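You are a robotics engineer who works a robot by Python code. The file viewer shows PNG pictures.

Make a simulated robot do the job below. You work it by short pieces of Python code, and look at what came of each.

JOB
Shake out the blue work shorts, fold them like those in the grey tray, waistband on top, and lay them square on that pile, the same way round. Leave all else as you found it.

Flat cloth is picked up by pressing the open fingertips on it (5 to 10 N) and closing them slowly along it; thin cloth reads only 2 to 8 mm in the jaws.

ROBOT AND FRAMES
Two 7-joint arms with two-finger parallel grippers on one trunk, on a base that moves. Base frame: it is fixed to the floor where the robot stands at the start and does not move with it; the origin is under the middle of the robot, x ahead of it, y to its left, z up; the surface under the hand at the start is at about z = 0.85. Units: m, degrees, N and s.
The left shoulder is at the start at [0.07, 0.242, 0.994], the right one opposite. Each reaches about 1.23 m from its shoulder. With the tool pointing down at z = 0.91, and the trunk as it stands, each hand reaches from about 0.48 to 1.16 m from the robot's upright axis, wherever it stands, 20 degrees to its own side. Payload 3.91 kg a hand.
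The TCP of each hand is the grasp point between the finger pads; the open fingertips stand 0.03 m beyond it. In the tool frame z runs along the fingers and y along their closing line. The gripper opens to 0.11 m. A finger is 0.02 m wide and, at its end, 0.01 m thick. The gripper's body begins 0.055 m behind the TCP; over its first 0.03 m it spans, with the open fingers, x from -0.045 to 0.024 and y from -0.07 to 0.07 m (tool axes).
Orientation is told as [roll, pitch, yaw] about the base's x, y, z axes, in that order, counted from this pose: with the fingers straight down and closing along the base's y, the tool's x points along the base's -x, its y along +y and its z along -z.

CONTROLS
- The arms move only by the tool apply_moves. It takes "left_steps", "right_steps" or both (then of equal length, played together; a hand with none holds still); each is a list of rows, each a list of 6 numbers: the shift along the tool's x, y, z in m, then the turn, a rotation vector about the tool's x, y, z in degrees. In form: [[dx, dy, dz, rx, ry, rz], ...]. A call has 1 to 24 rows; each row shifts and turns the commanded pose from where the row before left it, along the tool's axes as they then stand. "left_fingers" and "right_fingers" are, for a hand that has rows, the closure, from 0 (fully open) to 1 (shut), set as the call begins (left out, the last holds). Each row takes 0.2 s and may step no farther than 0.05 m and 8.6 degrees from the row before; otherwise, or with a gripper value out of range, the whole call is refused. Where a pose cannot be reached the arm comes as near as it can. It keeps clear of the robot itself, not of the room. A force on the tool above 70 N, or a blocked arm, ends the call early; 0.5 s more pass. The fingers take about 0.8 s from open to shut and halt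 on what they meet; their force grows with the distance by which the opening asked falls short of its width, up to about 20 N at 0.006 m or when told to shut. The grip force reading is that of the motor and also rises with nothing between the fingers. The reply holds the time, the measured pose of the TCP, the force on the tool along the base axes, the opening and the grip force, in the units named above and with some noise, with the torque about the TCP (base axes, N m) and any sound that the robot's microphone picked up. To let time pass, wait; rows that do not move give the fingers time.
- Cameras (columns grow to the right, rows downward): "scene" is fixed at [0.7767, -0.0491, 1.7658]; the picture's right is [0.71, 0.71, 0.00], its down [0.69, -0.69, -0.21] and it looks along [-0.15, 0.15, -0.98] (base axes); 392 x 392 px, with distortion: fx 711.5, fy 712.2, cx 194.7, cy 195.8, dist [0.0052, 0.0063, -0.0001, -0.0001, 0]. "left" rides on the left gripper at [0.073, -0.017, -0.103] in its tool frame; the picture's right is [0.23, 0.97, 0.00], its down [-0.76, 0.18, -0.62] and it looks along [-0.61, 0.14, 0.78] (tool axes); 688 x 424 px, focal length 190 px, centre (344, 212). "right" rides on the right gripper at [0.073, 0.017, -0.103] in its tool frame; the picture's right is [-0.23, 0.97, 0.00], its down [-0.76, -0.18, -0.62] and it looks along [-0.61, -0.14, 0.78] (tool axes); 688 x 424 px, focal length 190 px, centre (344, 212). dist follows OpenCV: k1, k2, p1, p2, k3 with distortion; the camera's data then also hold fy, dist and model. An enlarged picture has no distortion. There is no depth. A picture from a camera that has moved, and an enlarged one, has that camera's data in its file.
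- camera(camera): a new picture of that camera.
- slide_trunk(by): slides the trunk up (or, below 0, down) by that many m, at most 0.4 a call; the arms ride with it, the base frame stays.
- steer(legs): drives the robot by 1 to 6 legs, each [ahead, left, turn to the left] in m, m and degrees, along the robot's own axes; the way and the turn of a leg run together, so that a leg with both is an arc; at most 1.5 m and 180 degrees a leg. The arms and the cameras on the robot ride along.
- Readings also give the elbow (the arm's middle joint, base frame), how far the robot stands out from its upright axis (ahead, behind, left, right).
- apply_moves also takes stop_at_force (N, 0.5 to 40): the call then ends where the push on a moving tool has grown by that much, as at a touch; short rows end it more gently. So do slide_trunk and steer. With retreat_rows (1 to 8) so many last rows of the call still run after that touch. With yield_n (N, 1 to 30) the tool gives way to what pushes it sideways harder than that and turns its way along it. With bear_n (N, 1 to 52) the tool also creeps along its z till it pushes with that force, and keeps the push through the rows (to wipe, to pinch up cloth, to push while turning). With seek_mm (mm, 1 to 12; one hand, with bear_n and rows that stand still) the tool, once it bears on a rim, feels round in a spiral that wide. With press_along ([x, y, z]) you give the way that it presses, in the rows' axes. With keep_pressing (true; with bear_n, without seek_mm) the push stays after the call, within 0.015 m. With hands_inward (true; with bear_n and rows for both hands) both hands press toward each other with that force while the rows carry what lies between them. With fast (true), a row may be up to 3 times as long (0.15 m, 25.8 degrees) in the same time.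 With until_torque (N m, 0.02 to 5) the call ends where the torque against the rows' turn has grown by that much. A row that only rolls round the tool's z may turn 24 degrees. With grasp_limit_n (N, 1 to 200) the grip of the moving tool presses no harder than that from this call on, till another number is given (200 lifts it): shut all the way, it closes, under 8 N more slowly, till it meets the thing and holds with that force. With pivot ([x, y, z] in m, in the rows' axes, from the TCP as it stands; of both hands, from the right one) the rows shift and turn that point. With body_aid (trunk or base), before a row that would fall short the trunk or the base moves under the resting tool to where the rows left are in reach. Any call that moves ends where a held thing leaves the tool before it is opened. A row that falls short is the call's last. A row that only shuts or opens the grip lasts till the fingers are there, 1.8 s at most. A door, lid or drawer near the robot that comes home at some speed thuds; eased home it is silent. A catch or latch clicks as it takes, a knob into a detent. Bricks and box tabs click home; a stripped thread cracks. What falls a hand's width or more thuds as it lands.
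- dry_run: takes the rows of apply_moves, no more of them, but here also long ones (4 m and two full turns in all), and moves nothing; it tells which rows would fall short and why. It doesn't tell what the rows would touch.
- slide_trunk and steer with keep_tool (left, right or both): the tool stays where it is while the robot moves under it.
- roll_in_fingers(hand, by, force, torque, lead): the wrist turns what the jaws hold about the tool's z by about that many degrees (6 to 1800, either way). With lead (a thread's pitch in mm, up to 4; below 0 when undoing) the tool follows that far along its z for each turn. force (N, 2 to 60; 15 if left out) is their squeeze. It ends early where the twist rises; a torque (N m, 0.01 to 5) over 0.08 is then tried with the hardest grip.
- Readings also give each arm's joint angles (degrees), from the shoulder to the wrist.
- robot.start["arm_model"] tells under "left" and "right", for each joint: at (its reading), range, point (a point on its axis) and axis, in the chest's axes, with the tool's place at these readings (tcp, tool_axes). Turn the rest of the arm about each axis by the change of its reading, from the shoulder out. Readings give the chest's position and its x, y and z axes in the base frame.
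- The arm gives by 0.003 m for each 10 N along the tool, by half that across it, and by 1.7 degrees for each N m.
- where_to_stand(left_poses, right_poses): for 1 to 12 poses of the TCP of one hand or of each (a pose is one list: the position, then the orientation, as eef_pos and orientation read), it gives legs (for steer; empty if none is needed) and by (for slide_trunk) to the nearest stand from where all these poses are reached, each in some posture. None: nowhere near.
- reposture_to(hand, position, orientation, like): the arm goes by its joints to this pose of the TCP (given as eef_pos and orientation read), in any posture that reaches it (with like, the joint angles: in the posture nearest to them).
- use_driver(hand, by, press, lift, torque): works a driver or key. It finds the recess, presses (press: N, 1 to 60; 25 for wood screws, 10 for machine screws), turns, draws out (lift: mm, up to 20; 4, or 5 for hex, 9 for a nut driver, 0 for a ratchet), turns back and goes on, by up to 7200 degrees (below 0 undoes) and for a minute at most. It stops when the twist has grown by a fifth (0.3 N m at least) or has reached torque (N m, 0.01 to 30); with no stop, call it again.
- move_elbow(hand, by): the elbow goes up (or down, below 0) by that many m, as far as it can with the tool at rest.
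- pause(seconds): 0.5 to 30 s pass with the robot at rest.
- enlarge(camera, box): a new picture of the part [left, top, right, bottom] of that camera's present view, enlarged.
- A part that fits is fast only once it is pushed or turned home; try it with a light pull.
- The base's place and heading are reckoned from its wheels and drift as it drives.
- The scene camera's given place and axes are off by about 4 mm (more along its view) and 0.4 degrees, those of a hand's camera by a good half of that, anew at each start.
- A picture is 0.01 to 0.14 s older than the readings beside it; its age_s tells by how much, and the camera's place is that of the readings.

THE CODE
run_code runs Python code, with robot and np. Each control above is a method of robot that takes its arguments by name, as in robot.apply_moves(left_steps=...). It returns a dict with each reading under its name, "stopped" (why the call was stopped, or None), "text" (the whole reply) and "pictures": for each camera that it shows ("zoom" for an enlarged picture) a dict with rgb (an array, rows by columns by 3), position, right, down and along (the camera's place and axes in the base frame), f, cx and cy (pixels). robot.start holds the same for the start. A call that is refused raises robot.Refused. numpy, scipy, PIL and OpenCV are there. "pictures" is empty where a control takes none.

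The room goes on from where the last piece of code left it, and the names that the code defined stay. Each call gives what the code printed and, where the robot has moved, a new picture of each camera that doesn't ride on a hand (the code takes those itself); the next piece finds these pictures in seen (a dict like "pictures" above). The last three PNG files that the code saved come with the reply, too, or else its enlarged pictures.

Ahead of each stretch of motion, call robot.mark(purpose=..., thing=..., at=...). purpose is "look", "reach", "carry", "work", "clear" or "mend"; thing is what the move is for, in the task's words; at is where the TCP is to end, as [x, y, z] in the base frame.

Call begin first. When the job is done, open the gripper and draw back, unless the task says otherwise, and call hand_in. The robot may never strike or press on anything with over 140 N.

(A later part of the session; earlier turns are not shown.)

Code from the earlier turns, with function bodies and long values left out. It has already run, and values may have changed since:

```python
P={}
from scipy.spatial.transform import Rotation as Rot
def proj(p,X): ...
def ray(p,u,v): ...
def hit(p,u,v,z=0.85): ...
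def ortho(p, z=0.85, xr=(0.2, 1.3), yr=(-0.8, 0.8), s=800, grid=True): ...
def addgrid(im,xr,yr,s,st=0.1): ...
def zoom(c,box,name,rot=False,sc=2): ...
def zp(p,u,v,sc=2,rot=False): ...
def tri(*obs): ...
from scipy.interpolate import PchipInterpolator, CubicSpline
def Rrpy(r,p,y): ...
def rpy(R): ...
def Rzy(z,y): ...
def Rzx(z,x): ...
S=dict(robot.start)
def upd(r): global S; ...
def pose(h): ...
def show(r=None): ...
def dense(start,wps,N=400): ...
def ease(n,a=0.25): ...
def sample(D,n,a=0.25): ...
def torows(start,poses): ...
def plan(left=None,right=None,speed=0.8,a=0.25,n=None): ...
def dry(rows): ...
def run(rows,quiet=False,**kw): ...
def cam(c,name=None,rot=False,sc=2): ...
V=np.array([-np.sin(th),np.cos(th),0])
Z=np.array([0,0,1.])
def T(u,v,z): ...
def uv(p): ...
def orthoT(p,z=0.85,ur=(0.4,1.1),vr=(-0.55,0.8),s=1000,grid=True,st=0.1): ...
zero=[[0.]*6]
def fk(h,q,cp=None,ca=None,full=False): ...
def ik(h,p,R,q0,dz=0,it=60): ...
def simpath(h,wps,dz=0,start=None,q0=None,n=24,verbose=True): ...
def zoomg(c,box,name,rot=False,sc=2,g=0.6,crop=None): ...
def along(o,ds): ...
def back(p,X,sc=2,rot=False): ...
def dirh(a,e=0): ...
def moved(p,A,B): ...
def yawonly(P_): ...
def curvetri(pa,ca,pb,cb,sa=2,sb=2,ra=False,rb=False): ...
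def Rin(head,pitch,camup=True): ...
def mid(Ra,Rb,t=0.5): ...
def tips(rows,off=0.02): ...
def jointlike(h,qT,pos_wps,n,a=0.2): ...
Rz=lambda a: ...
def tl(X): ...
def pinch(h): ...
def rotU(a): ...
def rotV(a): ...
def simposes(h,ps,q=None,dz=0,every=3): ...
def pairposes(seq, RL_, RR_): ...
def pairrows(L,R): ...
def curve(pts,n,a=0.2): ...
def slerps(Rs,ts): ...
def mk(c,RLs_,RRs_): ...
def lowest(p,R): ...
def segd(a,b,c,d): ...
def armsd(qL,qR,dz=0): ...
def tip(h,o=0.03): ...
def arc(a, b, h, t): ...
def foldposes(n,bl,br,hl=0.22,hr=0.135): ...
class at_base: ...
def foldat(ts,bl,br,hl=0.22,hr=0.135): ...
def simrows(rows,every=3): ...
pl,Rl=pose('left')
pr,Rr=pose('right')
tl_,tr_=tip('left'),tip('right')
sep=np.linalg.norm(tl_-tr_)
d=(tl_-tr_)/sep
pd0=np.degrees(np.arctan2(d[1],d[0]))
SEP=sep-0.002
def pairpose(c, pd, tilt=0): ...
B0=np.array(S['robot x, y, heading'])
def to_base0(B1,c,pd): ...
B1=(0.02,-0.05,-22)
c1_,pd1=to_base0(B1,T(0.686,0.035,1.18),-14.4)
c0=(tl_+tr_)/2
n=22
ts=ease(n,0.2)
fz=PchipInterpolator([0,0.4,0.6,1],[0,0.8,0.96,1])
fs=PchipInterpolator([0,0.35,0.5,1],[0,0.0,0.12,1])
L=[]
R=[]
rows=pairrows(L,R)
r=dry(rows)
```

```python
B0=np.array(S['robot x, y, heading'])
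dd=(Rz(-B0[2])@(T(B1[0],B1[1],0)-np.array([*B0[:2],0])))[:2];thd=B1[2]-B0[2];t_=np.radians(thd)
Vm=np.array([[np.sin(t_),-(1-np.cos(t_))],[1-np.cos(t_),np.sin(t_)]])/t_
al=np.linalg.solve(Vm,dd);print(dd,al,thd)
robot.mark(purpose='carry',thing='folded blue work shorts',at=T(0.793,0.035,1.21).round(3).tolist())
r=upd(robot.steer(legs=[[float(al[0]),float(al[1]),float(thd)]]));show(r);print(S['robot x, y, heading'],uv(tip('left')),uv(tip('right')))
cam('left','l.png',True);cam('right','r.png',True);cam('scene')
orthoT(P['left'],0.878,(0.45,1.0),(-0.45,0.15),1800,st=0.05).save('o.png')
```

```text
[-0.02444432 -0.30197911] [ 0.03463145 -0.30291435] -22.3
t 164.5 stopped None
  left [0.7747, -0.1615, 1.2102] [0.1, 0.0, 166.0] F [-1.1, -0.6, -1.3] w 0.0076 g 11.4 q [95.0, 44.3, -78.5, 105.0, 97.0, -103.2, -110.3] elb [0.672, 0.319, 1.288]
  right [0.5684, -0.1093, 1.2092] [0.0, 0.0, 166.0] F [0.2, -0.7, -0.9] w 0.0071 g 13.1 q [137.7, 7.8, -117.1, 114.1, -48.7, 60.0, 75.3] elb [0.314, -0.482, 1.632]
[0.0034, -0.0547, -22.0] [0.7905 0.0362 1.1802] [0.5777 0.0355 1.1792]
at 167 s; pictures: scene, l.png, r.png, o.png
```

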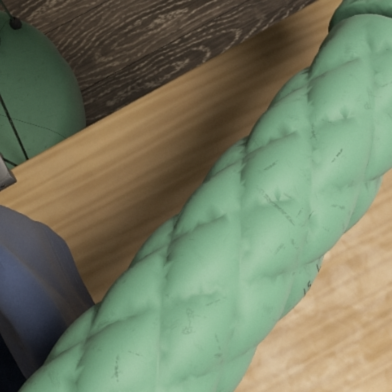

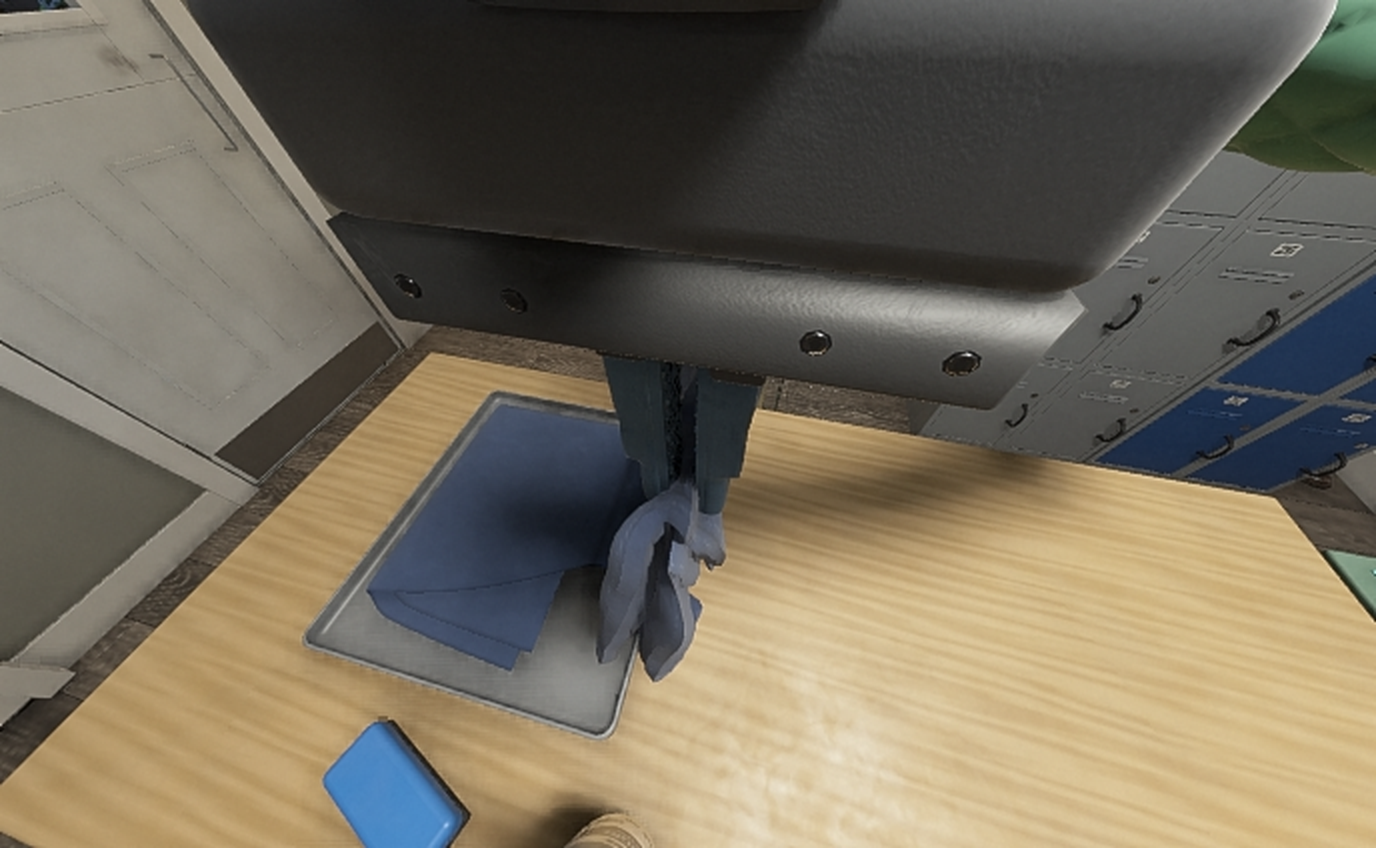

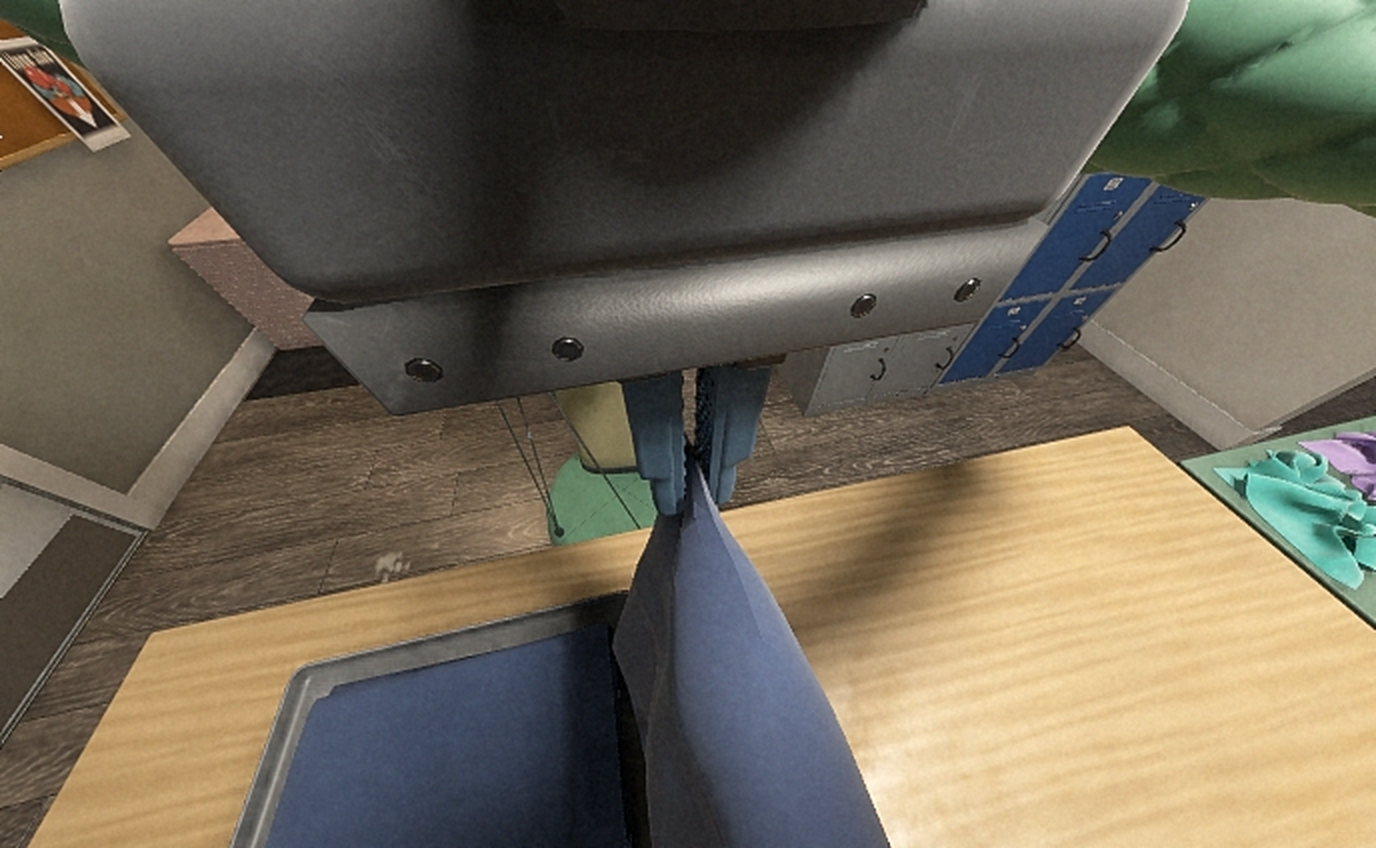

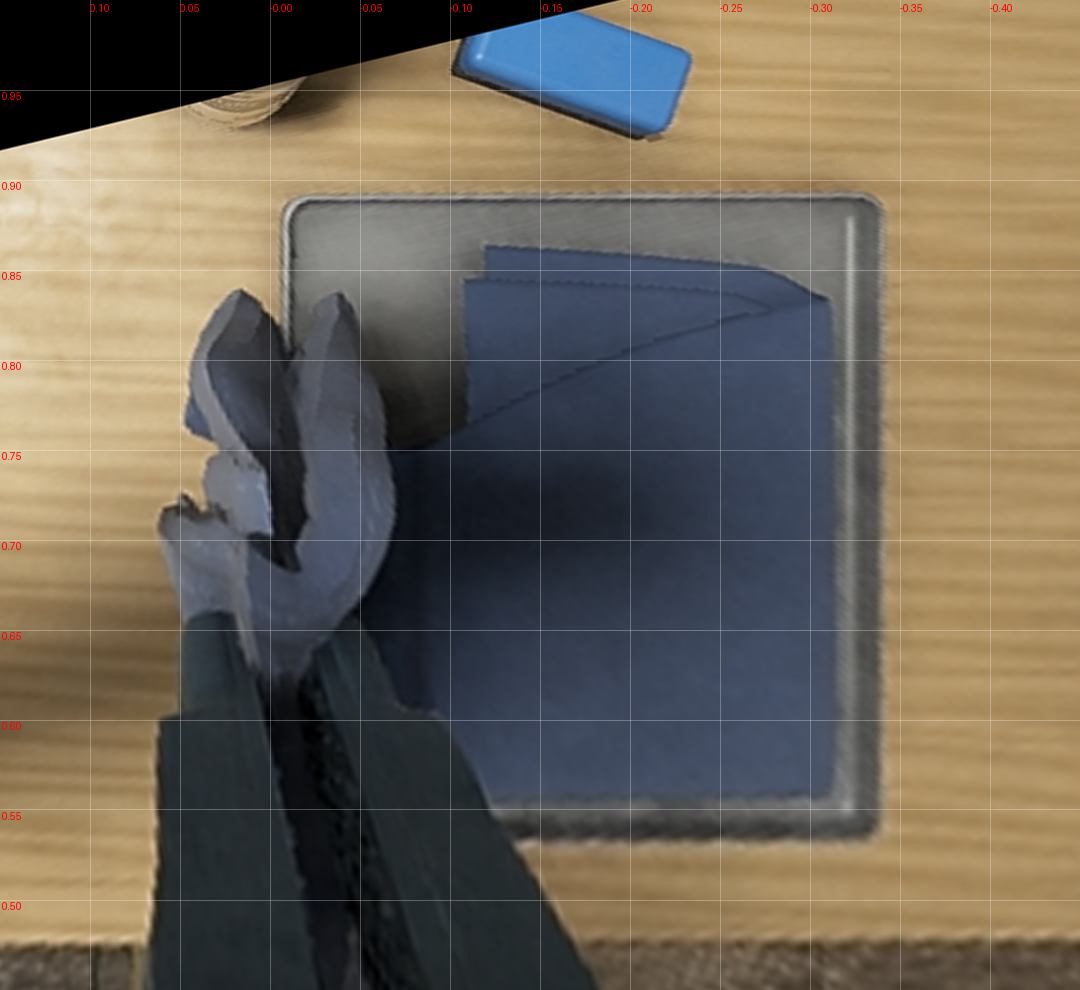

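```python
w9=zoomg('left',[250,0,440,220],'a.png',rot=True,g=0.6)
orthoT(P['right'],0.878,(0.45,0.75),(-0.45,0.15),1800,st=0.05).save('o.png')
w10=zoomg('scene',[0,150,150,392],'b.png',g=0.6,sc=2)
show(upd(robot.pause(seconds=0.5)) if False else S)
```

```text
t 164.5 stopped None
  left [0.7747, -0.1615, 1.2102] [0.1, 0.0, 166.0] F [-1.1, -0.6, -1.3] w 0.0076 g 11.4 q [95.0, 44.3, -78.5, 105.0, 97.0, -103.2, -110.3] elb [0.672, 0.319, 1.288]
  right [0.5684, -0.1093, 1.2092] [0.0, 0.0, 166.0] F [0.2, -0.7, -0.9] w 0.0071 g 13.1 q [137.7, 7.8, -117.1, 114.1, -48.7, 60.0, 75.3] elb [0.314, -0.482, 1.632]
at 169 s; pictures: a.png, o.png, b.png
```

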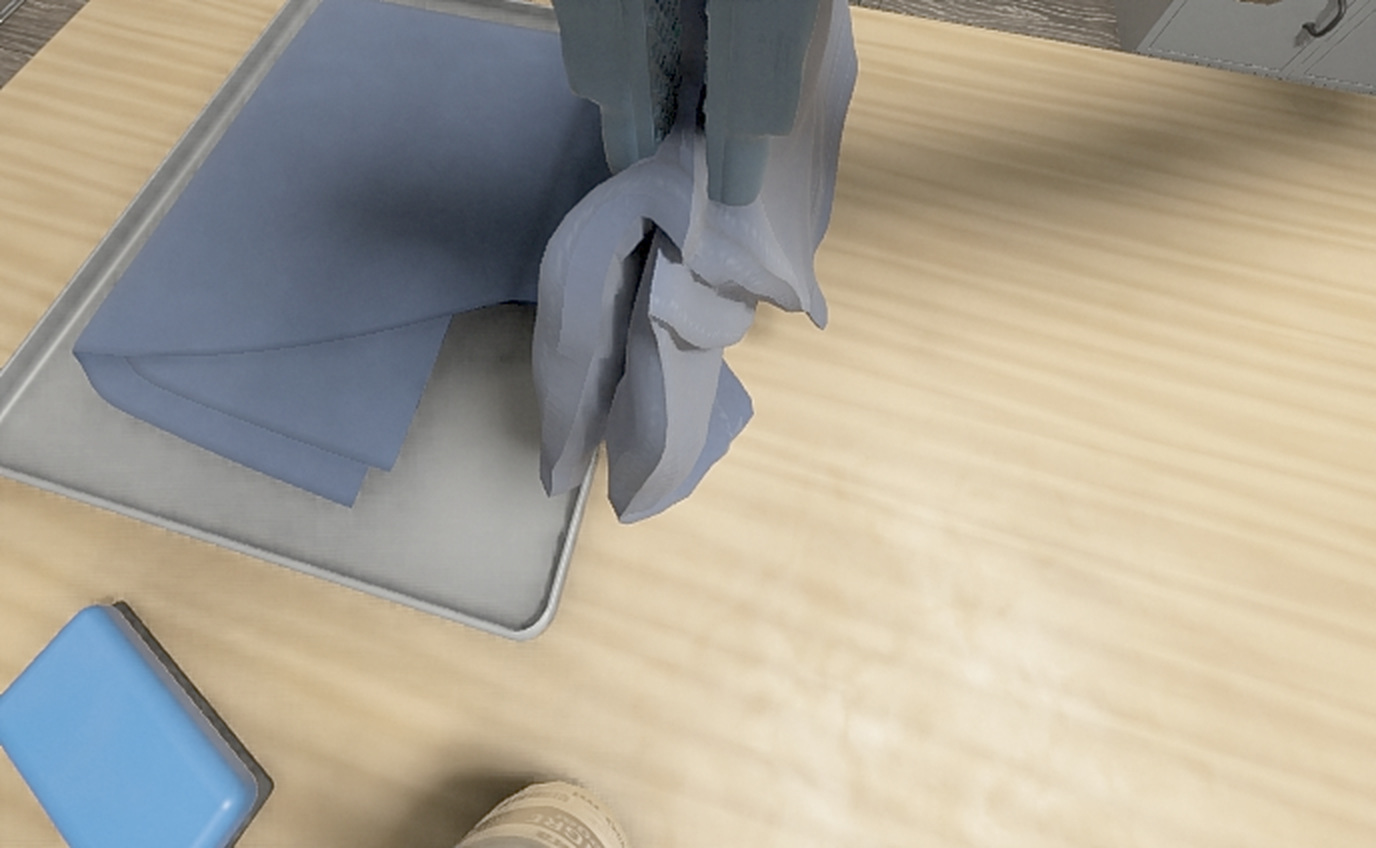

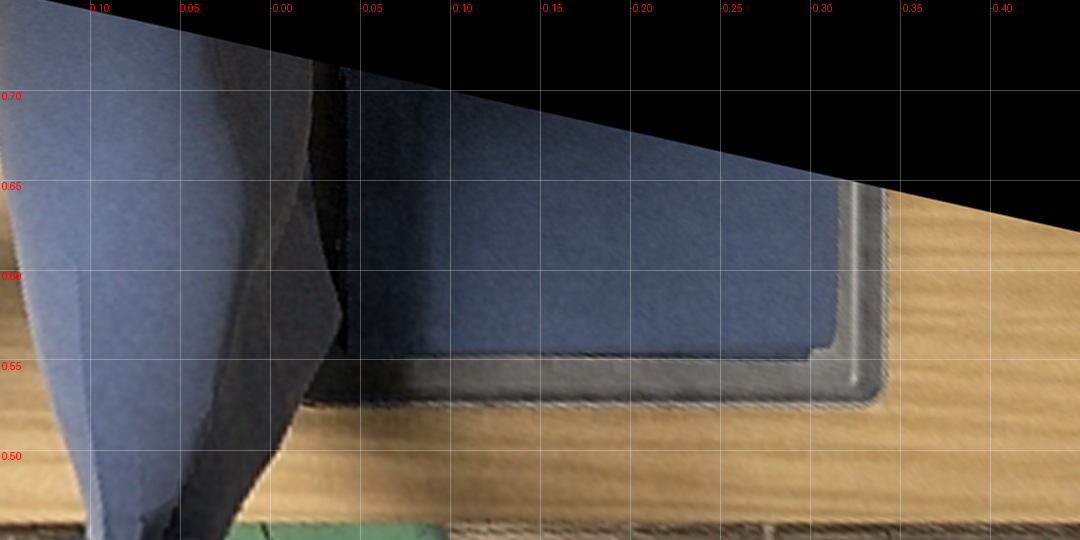

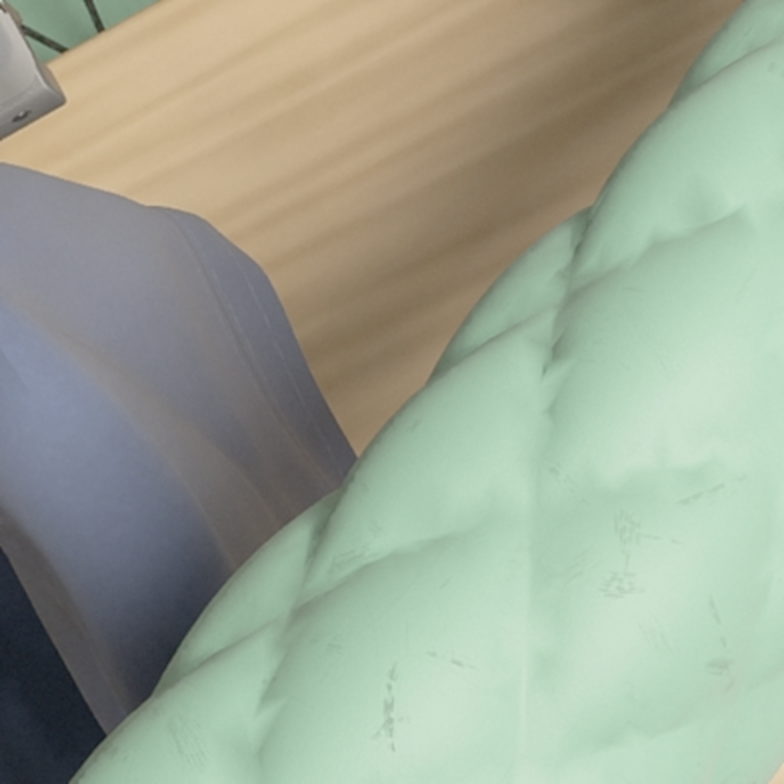

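```python
SEP=np.linalg.norm(tip('left')-tip('right'));c0=uv((tip('left')+tip('right'))/2)
cc=curve([(c0[0],c0[1],c0[2],0,-14.1),(0.690,-0.008,1.152,2,-14.4),(0.692,-0.05,1.112,7,-14.4),(0.692,-0.17,1.003,21,-14.4),(0.692,-0.255,0.925,34,-14.4),(0.692,-0.283,0.901,38,-14.4)],22,0.2)
L=[];R=[]
for u_,v_,z_,ti,pd in cc:
    a,b=pairpose(T(u_,v_,z_),pd,ti);L.append(a);R.append(b)
rows=pairrows(L,R);simrows(rows,5);r=dry(rows)
print(lowest(*L[-1]).round(3)[[0,1,2,3,8,9,10]])
```

```text
0 d 0.192 0.000 [  98.   44.  -83.  104.   98. -100. -112.] [0.57 0.47 1.3 ] 0.000 [ 136.    8. -117.  113.  -50.   61.   75.] [ 0.44 -0.4   1.62]
5 d 0.196 0.000 [ 104.   35.  -98.  100.  100.  -93. -109.] [0.6  0.4  1.35] 0.000 [ 127.   19. -116.  120.  -62.   60.   78.] [ 0.47 -0.5   1.54]
10 d 0.202 0.000 [ 104.   21. -108.   93.   99.  -92. -104.] [0.64 0.28 1.36] 0.000 [ 113.   36. -114.  126.  -76.   56.   76.] [ 0.45 -0.64  1.41]
15 d 0.204 0.000 [ 101.    5. -116.   80.  100.  -95. -103.] [0.65 0.13 1.34] 0.000 [  99.   52. -111.  127.  -81.   50.   61.] [ 0.36 -0.75  1.29]
20 d 0.201 0.000 [  97.   -8. -123.   65.  102. -100. -105.] [0.63 0.01 1.29] 0.000 [  87.   61. -107.  123.  -73.   45.   41.] [ 0.29 -0.79  1.22]
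21 d 0.201 0.000 [  97.   -8. -123.   64.  102. -100. -105.] [0.63 0.   1.29] 0.000 [  87.   62. -107.  123.  -73.   46.   40.] [ 0.28 -0.79  1.22]
min d 0.1919062981205662
n 22 every row is in reach
[[ 0.753 -0.28   1.011]
 [ 0.753 -0.299  1.035]
 [ 0.753 -0.39   0.925]
 [ 0.753 -0.409  0.948]
 [ 0.871 -0.365  0.981]
 [ 0.788 -0.274  0.908]
 [ 0.788 -0.292  0.894]]
at 169 s; pictures: scene
```

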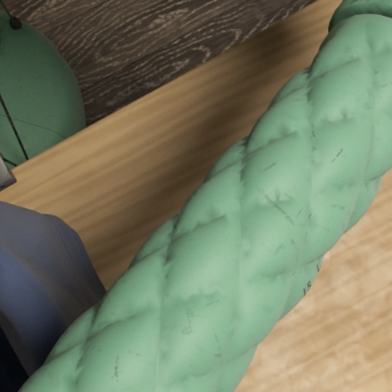

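```python
wl=[uv(hit(*zp(P['left'],*q,2,True),z=0.0)) for q in[(255,485),(405,345)]];print(wl)
if max(w[1] for w in wl)<-1.0:
    robot.mark(purpose='carry',thing='folded blue work shorts (lay on the pile)',at=L[-1][0].round(3).tolist())
    run(rows)
    print(uv(tip('left')),uv(tip('right')))
    cam('left','l.png',True);cam('right','r.png',True);cam('scene')
    orthoT(P['left'],0.89,(0.45,1.0),(-0.45,0.15),1800,st=0.05).save('o.png')
```

```text
[array([ 0.5445, -1.7671,  0.    ]), array([-0.3173, -1.7678,  0.    ])]
t 173.7 stopped None
  left [0.6984, -0.4912, 0.9246] [-38.1, -0.1, 165.7] F [-0.3, 2.2, 2.9] w 0.0076 g 12.0 q [92.7, -4.8, -113.8, 66.8, 93.4, -105.9, -103.3] elb [0.629, -0.127, 1.254]
  right [0.4921, -0.439, 0.9245] [-38.0, 0.1, 165.7] F [0.2, 0.7, 1.4] w 0.0071 g 13.7 q [101.7, 58.6, -124.3, 123.9, -67.2, 37.5, 37.3] elb [0.099, -0.832, 1.286]
[ 0.7985 -0.2836  0.901 ] [ 0.5858 -0.2844  0.9009]
at 176 s; pictures: scene, l.png, r.png, o.png
```

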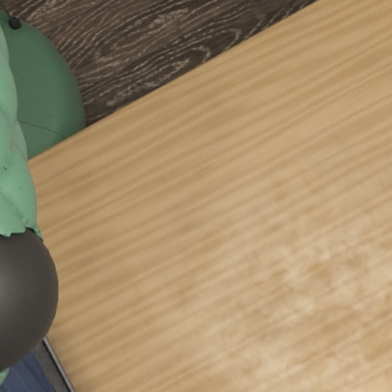

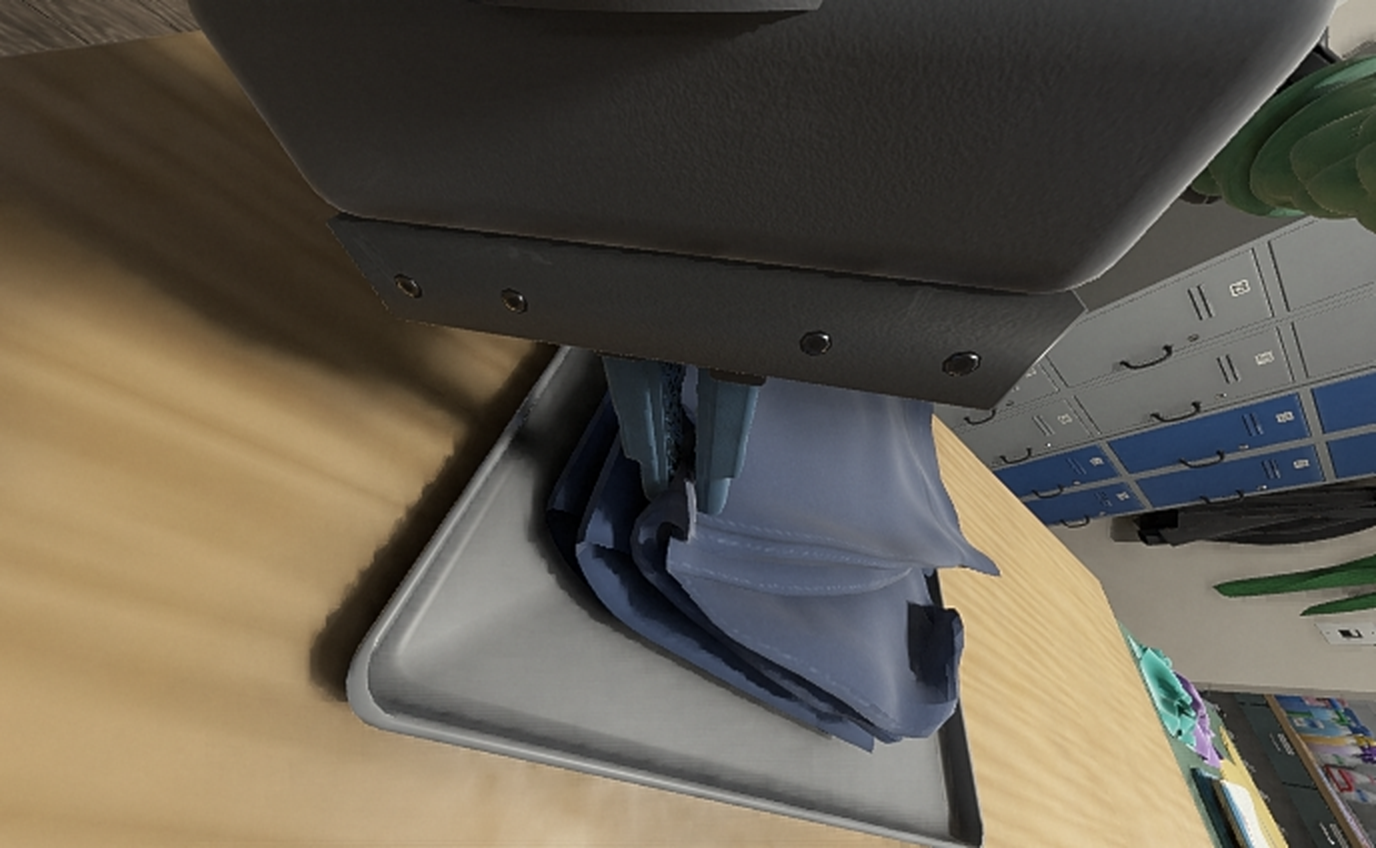

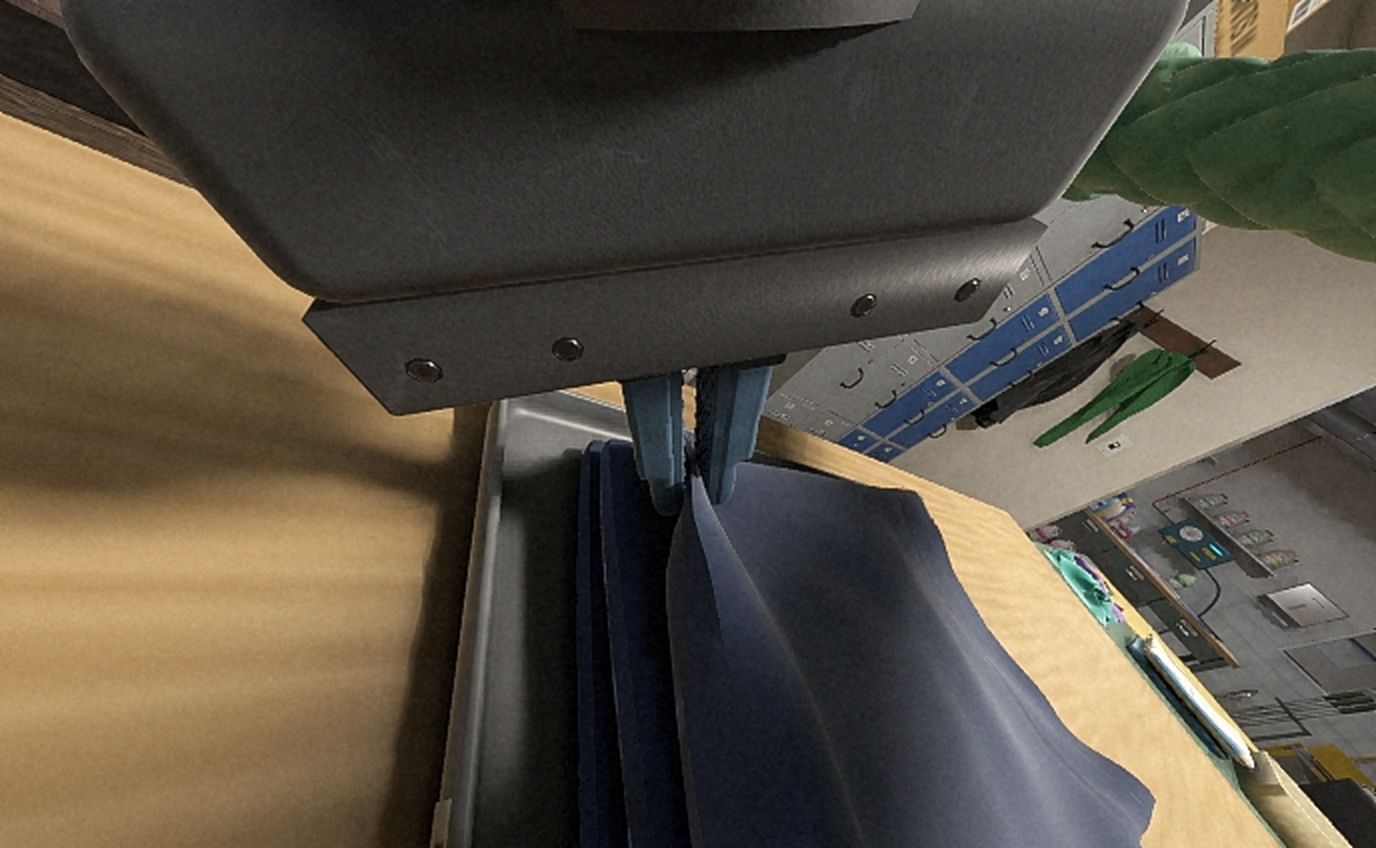

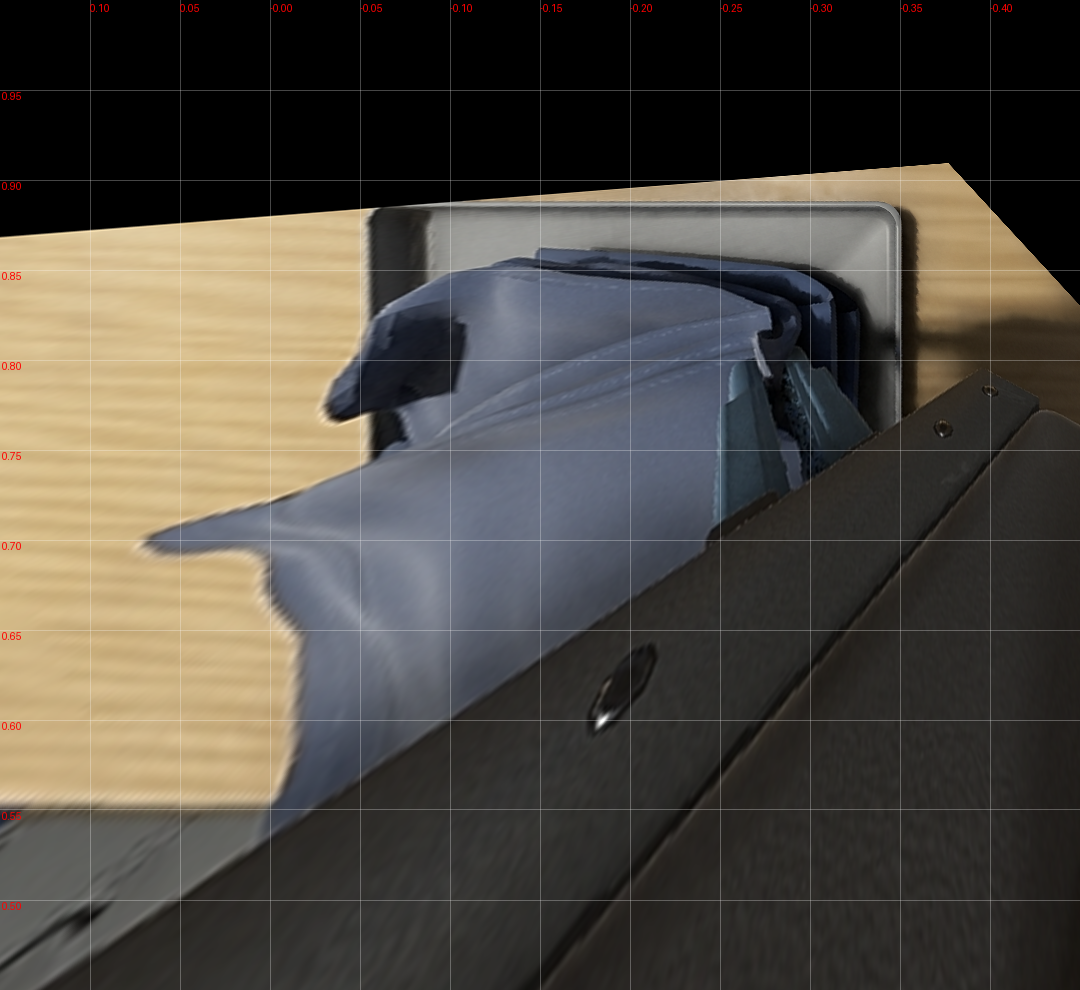

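```python
X,e=tri(zp(P['left'],998,573,2,True),zp(P['right'],1154,797,2,True));print('waist corner',uv(X),e)
x1=zoomg('scene',[0,320,100,392],'a.png',g=0.6,sc=2.5)
x2=zoomg('left',[170,30,430,200],'b.png',rot=True,g=0.6)
x3=zoomg('right',[200,90,420,230],'c.png',rot=True,g=0.5)
```

```text
waist corner [ 0.7412 -0.0325  0.9197] [0.0002 0.0002]
at 176 s; pictures: a.png, b.png, c.png
```

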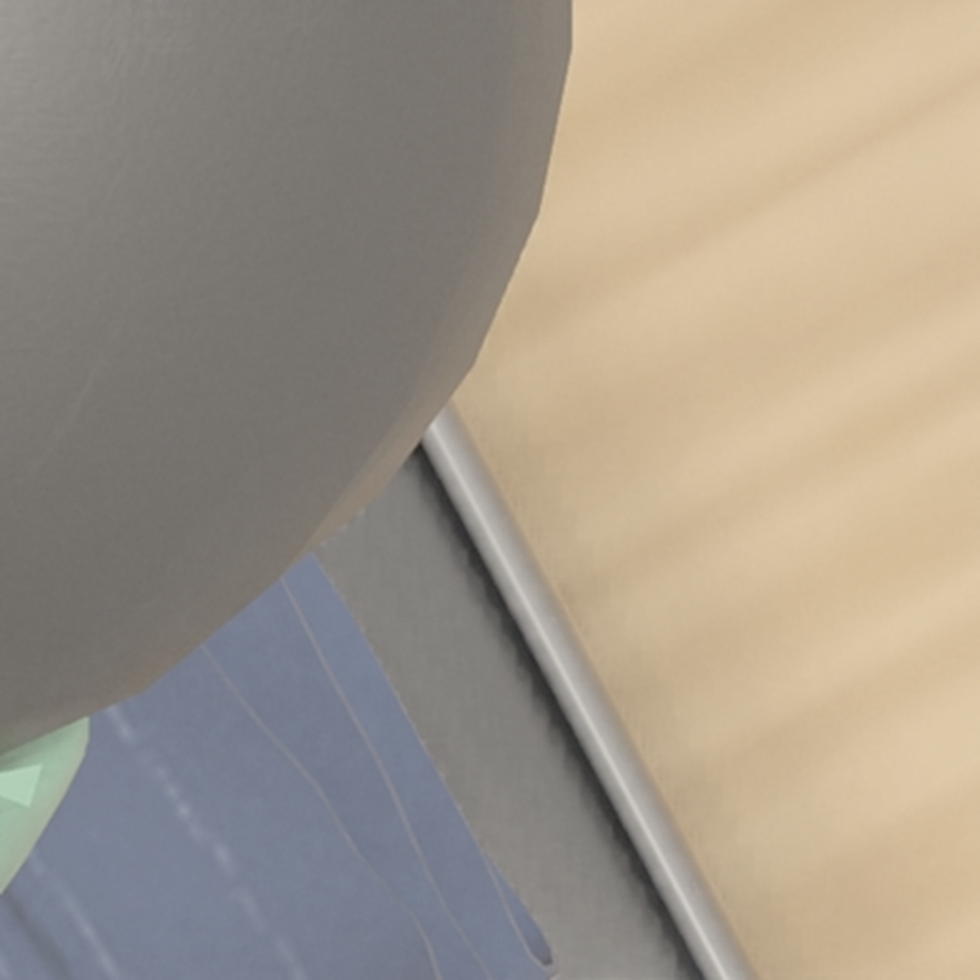

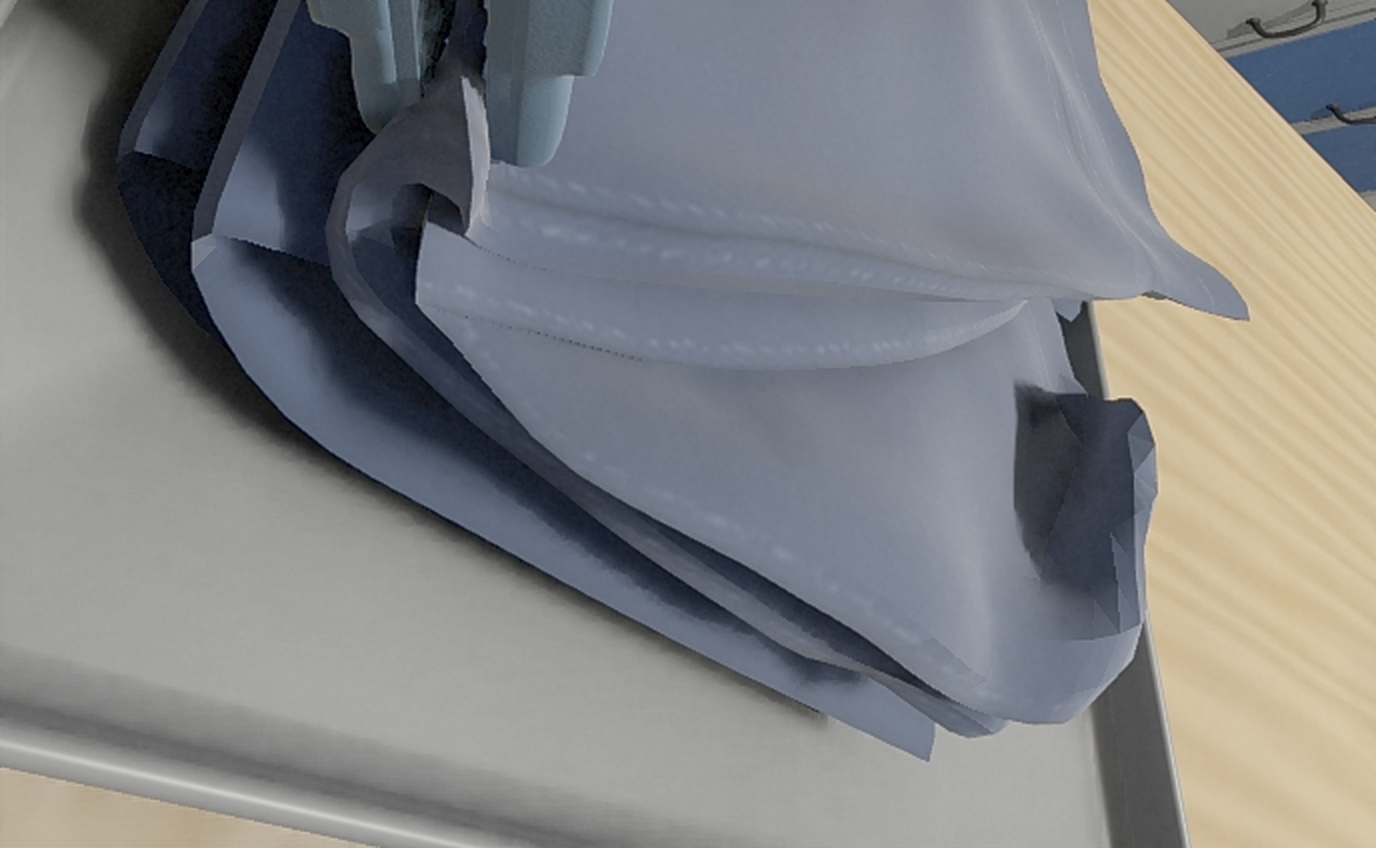

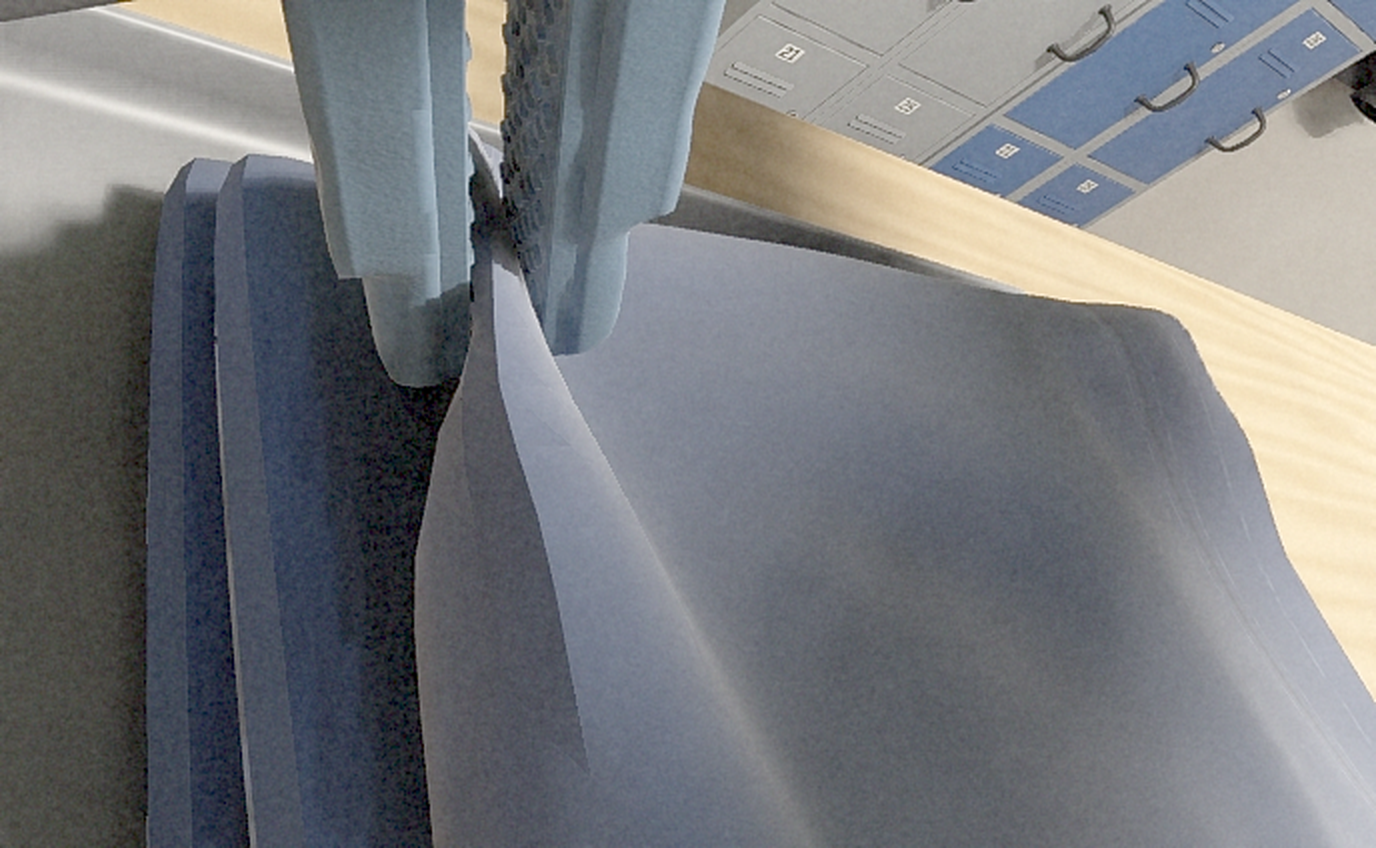

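```python
pl,Rl=pose('left');pr,Rr=pose('right')
RLv=Rrpy(0,0,165.6);RRv=Rrpy(0,0,165.6)
Lw=[(pl-0.05*Rl[:,2]-0.004*V,Rl),(T(0.80,-0.30,1.06),mid(Rl,RLv,0.6)),(T(0.80,-0.215,1.13),RLv)]
Rw=[(pr-0.05*Rr[:,2]-0.004*V,Rr),(T(0.57,-0.39,1.06),mid(Rr,RRv,0.6)),(T(0.56,-0.41,1.13),RRv)]
rows=plan(left=Lw,right=Rw,speed=0.65,a=0.3)
for k in rows: rows[k]=zero*3+rows[k]
simrows(rows,6);r=dry(rows)
if 'every row' in r['text']:
    robot.mark(purpose='clear',thing='folded blue work shorts',at=T(0.80,-0.215,1.13).round(3).tolist())
    run(rows,left_fingers=0.78,right_fingers=0.78)
    cam('left','l.png',True);cam('right','r.png',True);cam('scene')
    orthoT(P['left'],0.895,(0.45,1.0),(-0.45,0.15),1800,st=0.05).save('o.png')
```

```text
0 d 0.202 0.000 [  94.   -6. -117.   65.   96. -103. -105.] [0.64 0.02 1.26] 0.000 [  99.   58. -122.  123.  -67.   39.   37.] [ 0.31 -0.79  1.27]
6 d 0.200 0.000 [  99.  -11. -122.   62.  105. -101. -107.] [ 0.62 -0.03  1.31] 0.000 [  96.   64. -113.  123.  -67.   47.   36.] [ 0.26 -0.81  1.25]
12 d 0.271 0.000 [ 107.   11. -108.   84.  106.  -84. -104.] [0.64 0.18 1.39] 0.000 [ 110.   65. -108.  128.  -79.   78.   53.] [ 0.24 -0.81  1.32]
16 d 0.309 0.000 [ 107.   19. -105.   90.  106.  -81. -105.] [0.64 0.25 1.39] 0.000 [ 114.   63. -108.  129.  -79.   87.   56.] [ 0.25 -0.8   1.34]
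min d 0.1978261143199533
n 17 every row is in reach
t 185.0 stopped None
  left [0.7222, -0.4056, 1.1289] [0.1, 0.2, 165.3] F [-0.1, -0.4, -0.2] w 0.0246 g 0.1 q [100.3, 20.9, -95.0, 91.8, 98.9, -88.0, -102.5] elb [0.693, 0.103, 1.334]
  right [0.4424, -0.5344, 1.1294] [-0.3, -0.2, 165.3] F [-0.3, -0.2, -0.3] w 0.0241 g 0.1 q [126.3, 61.6, -121.4, 129.7, -76.6, 80.5, 55.3] elb [0.033, -0.822, 1.398]
at 185 s; pictures: scene, l.png, r.png, o.png
```

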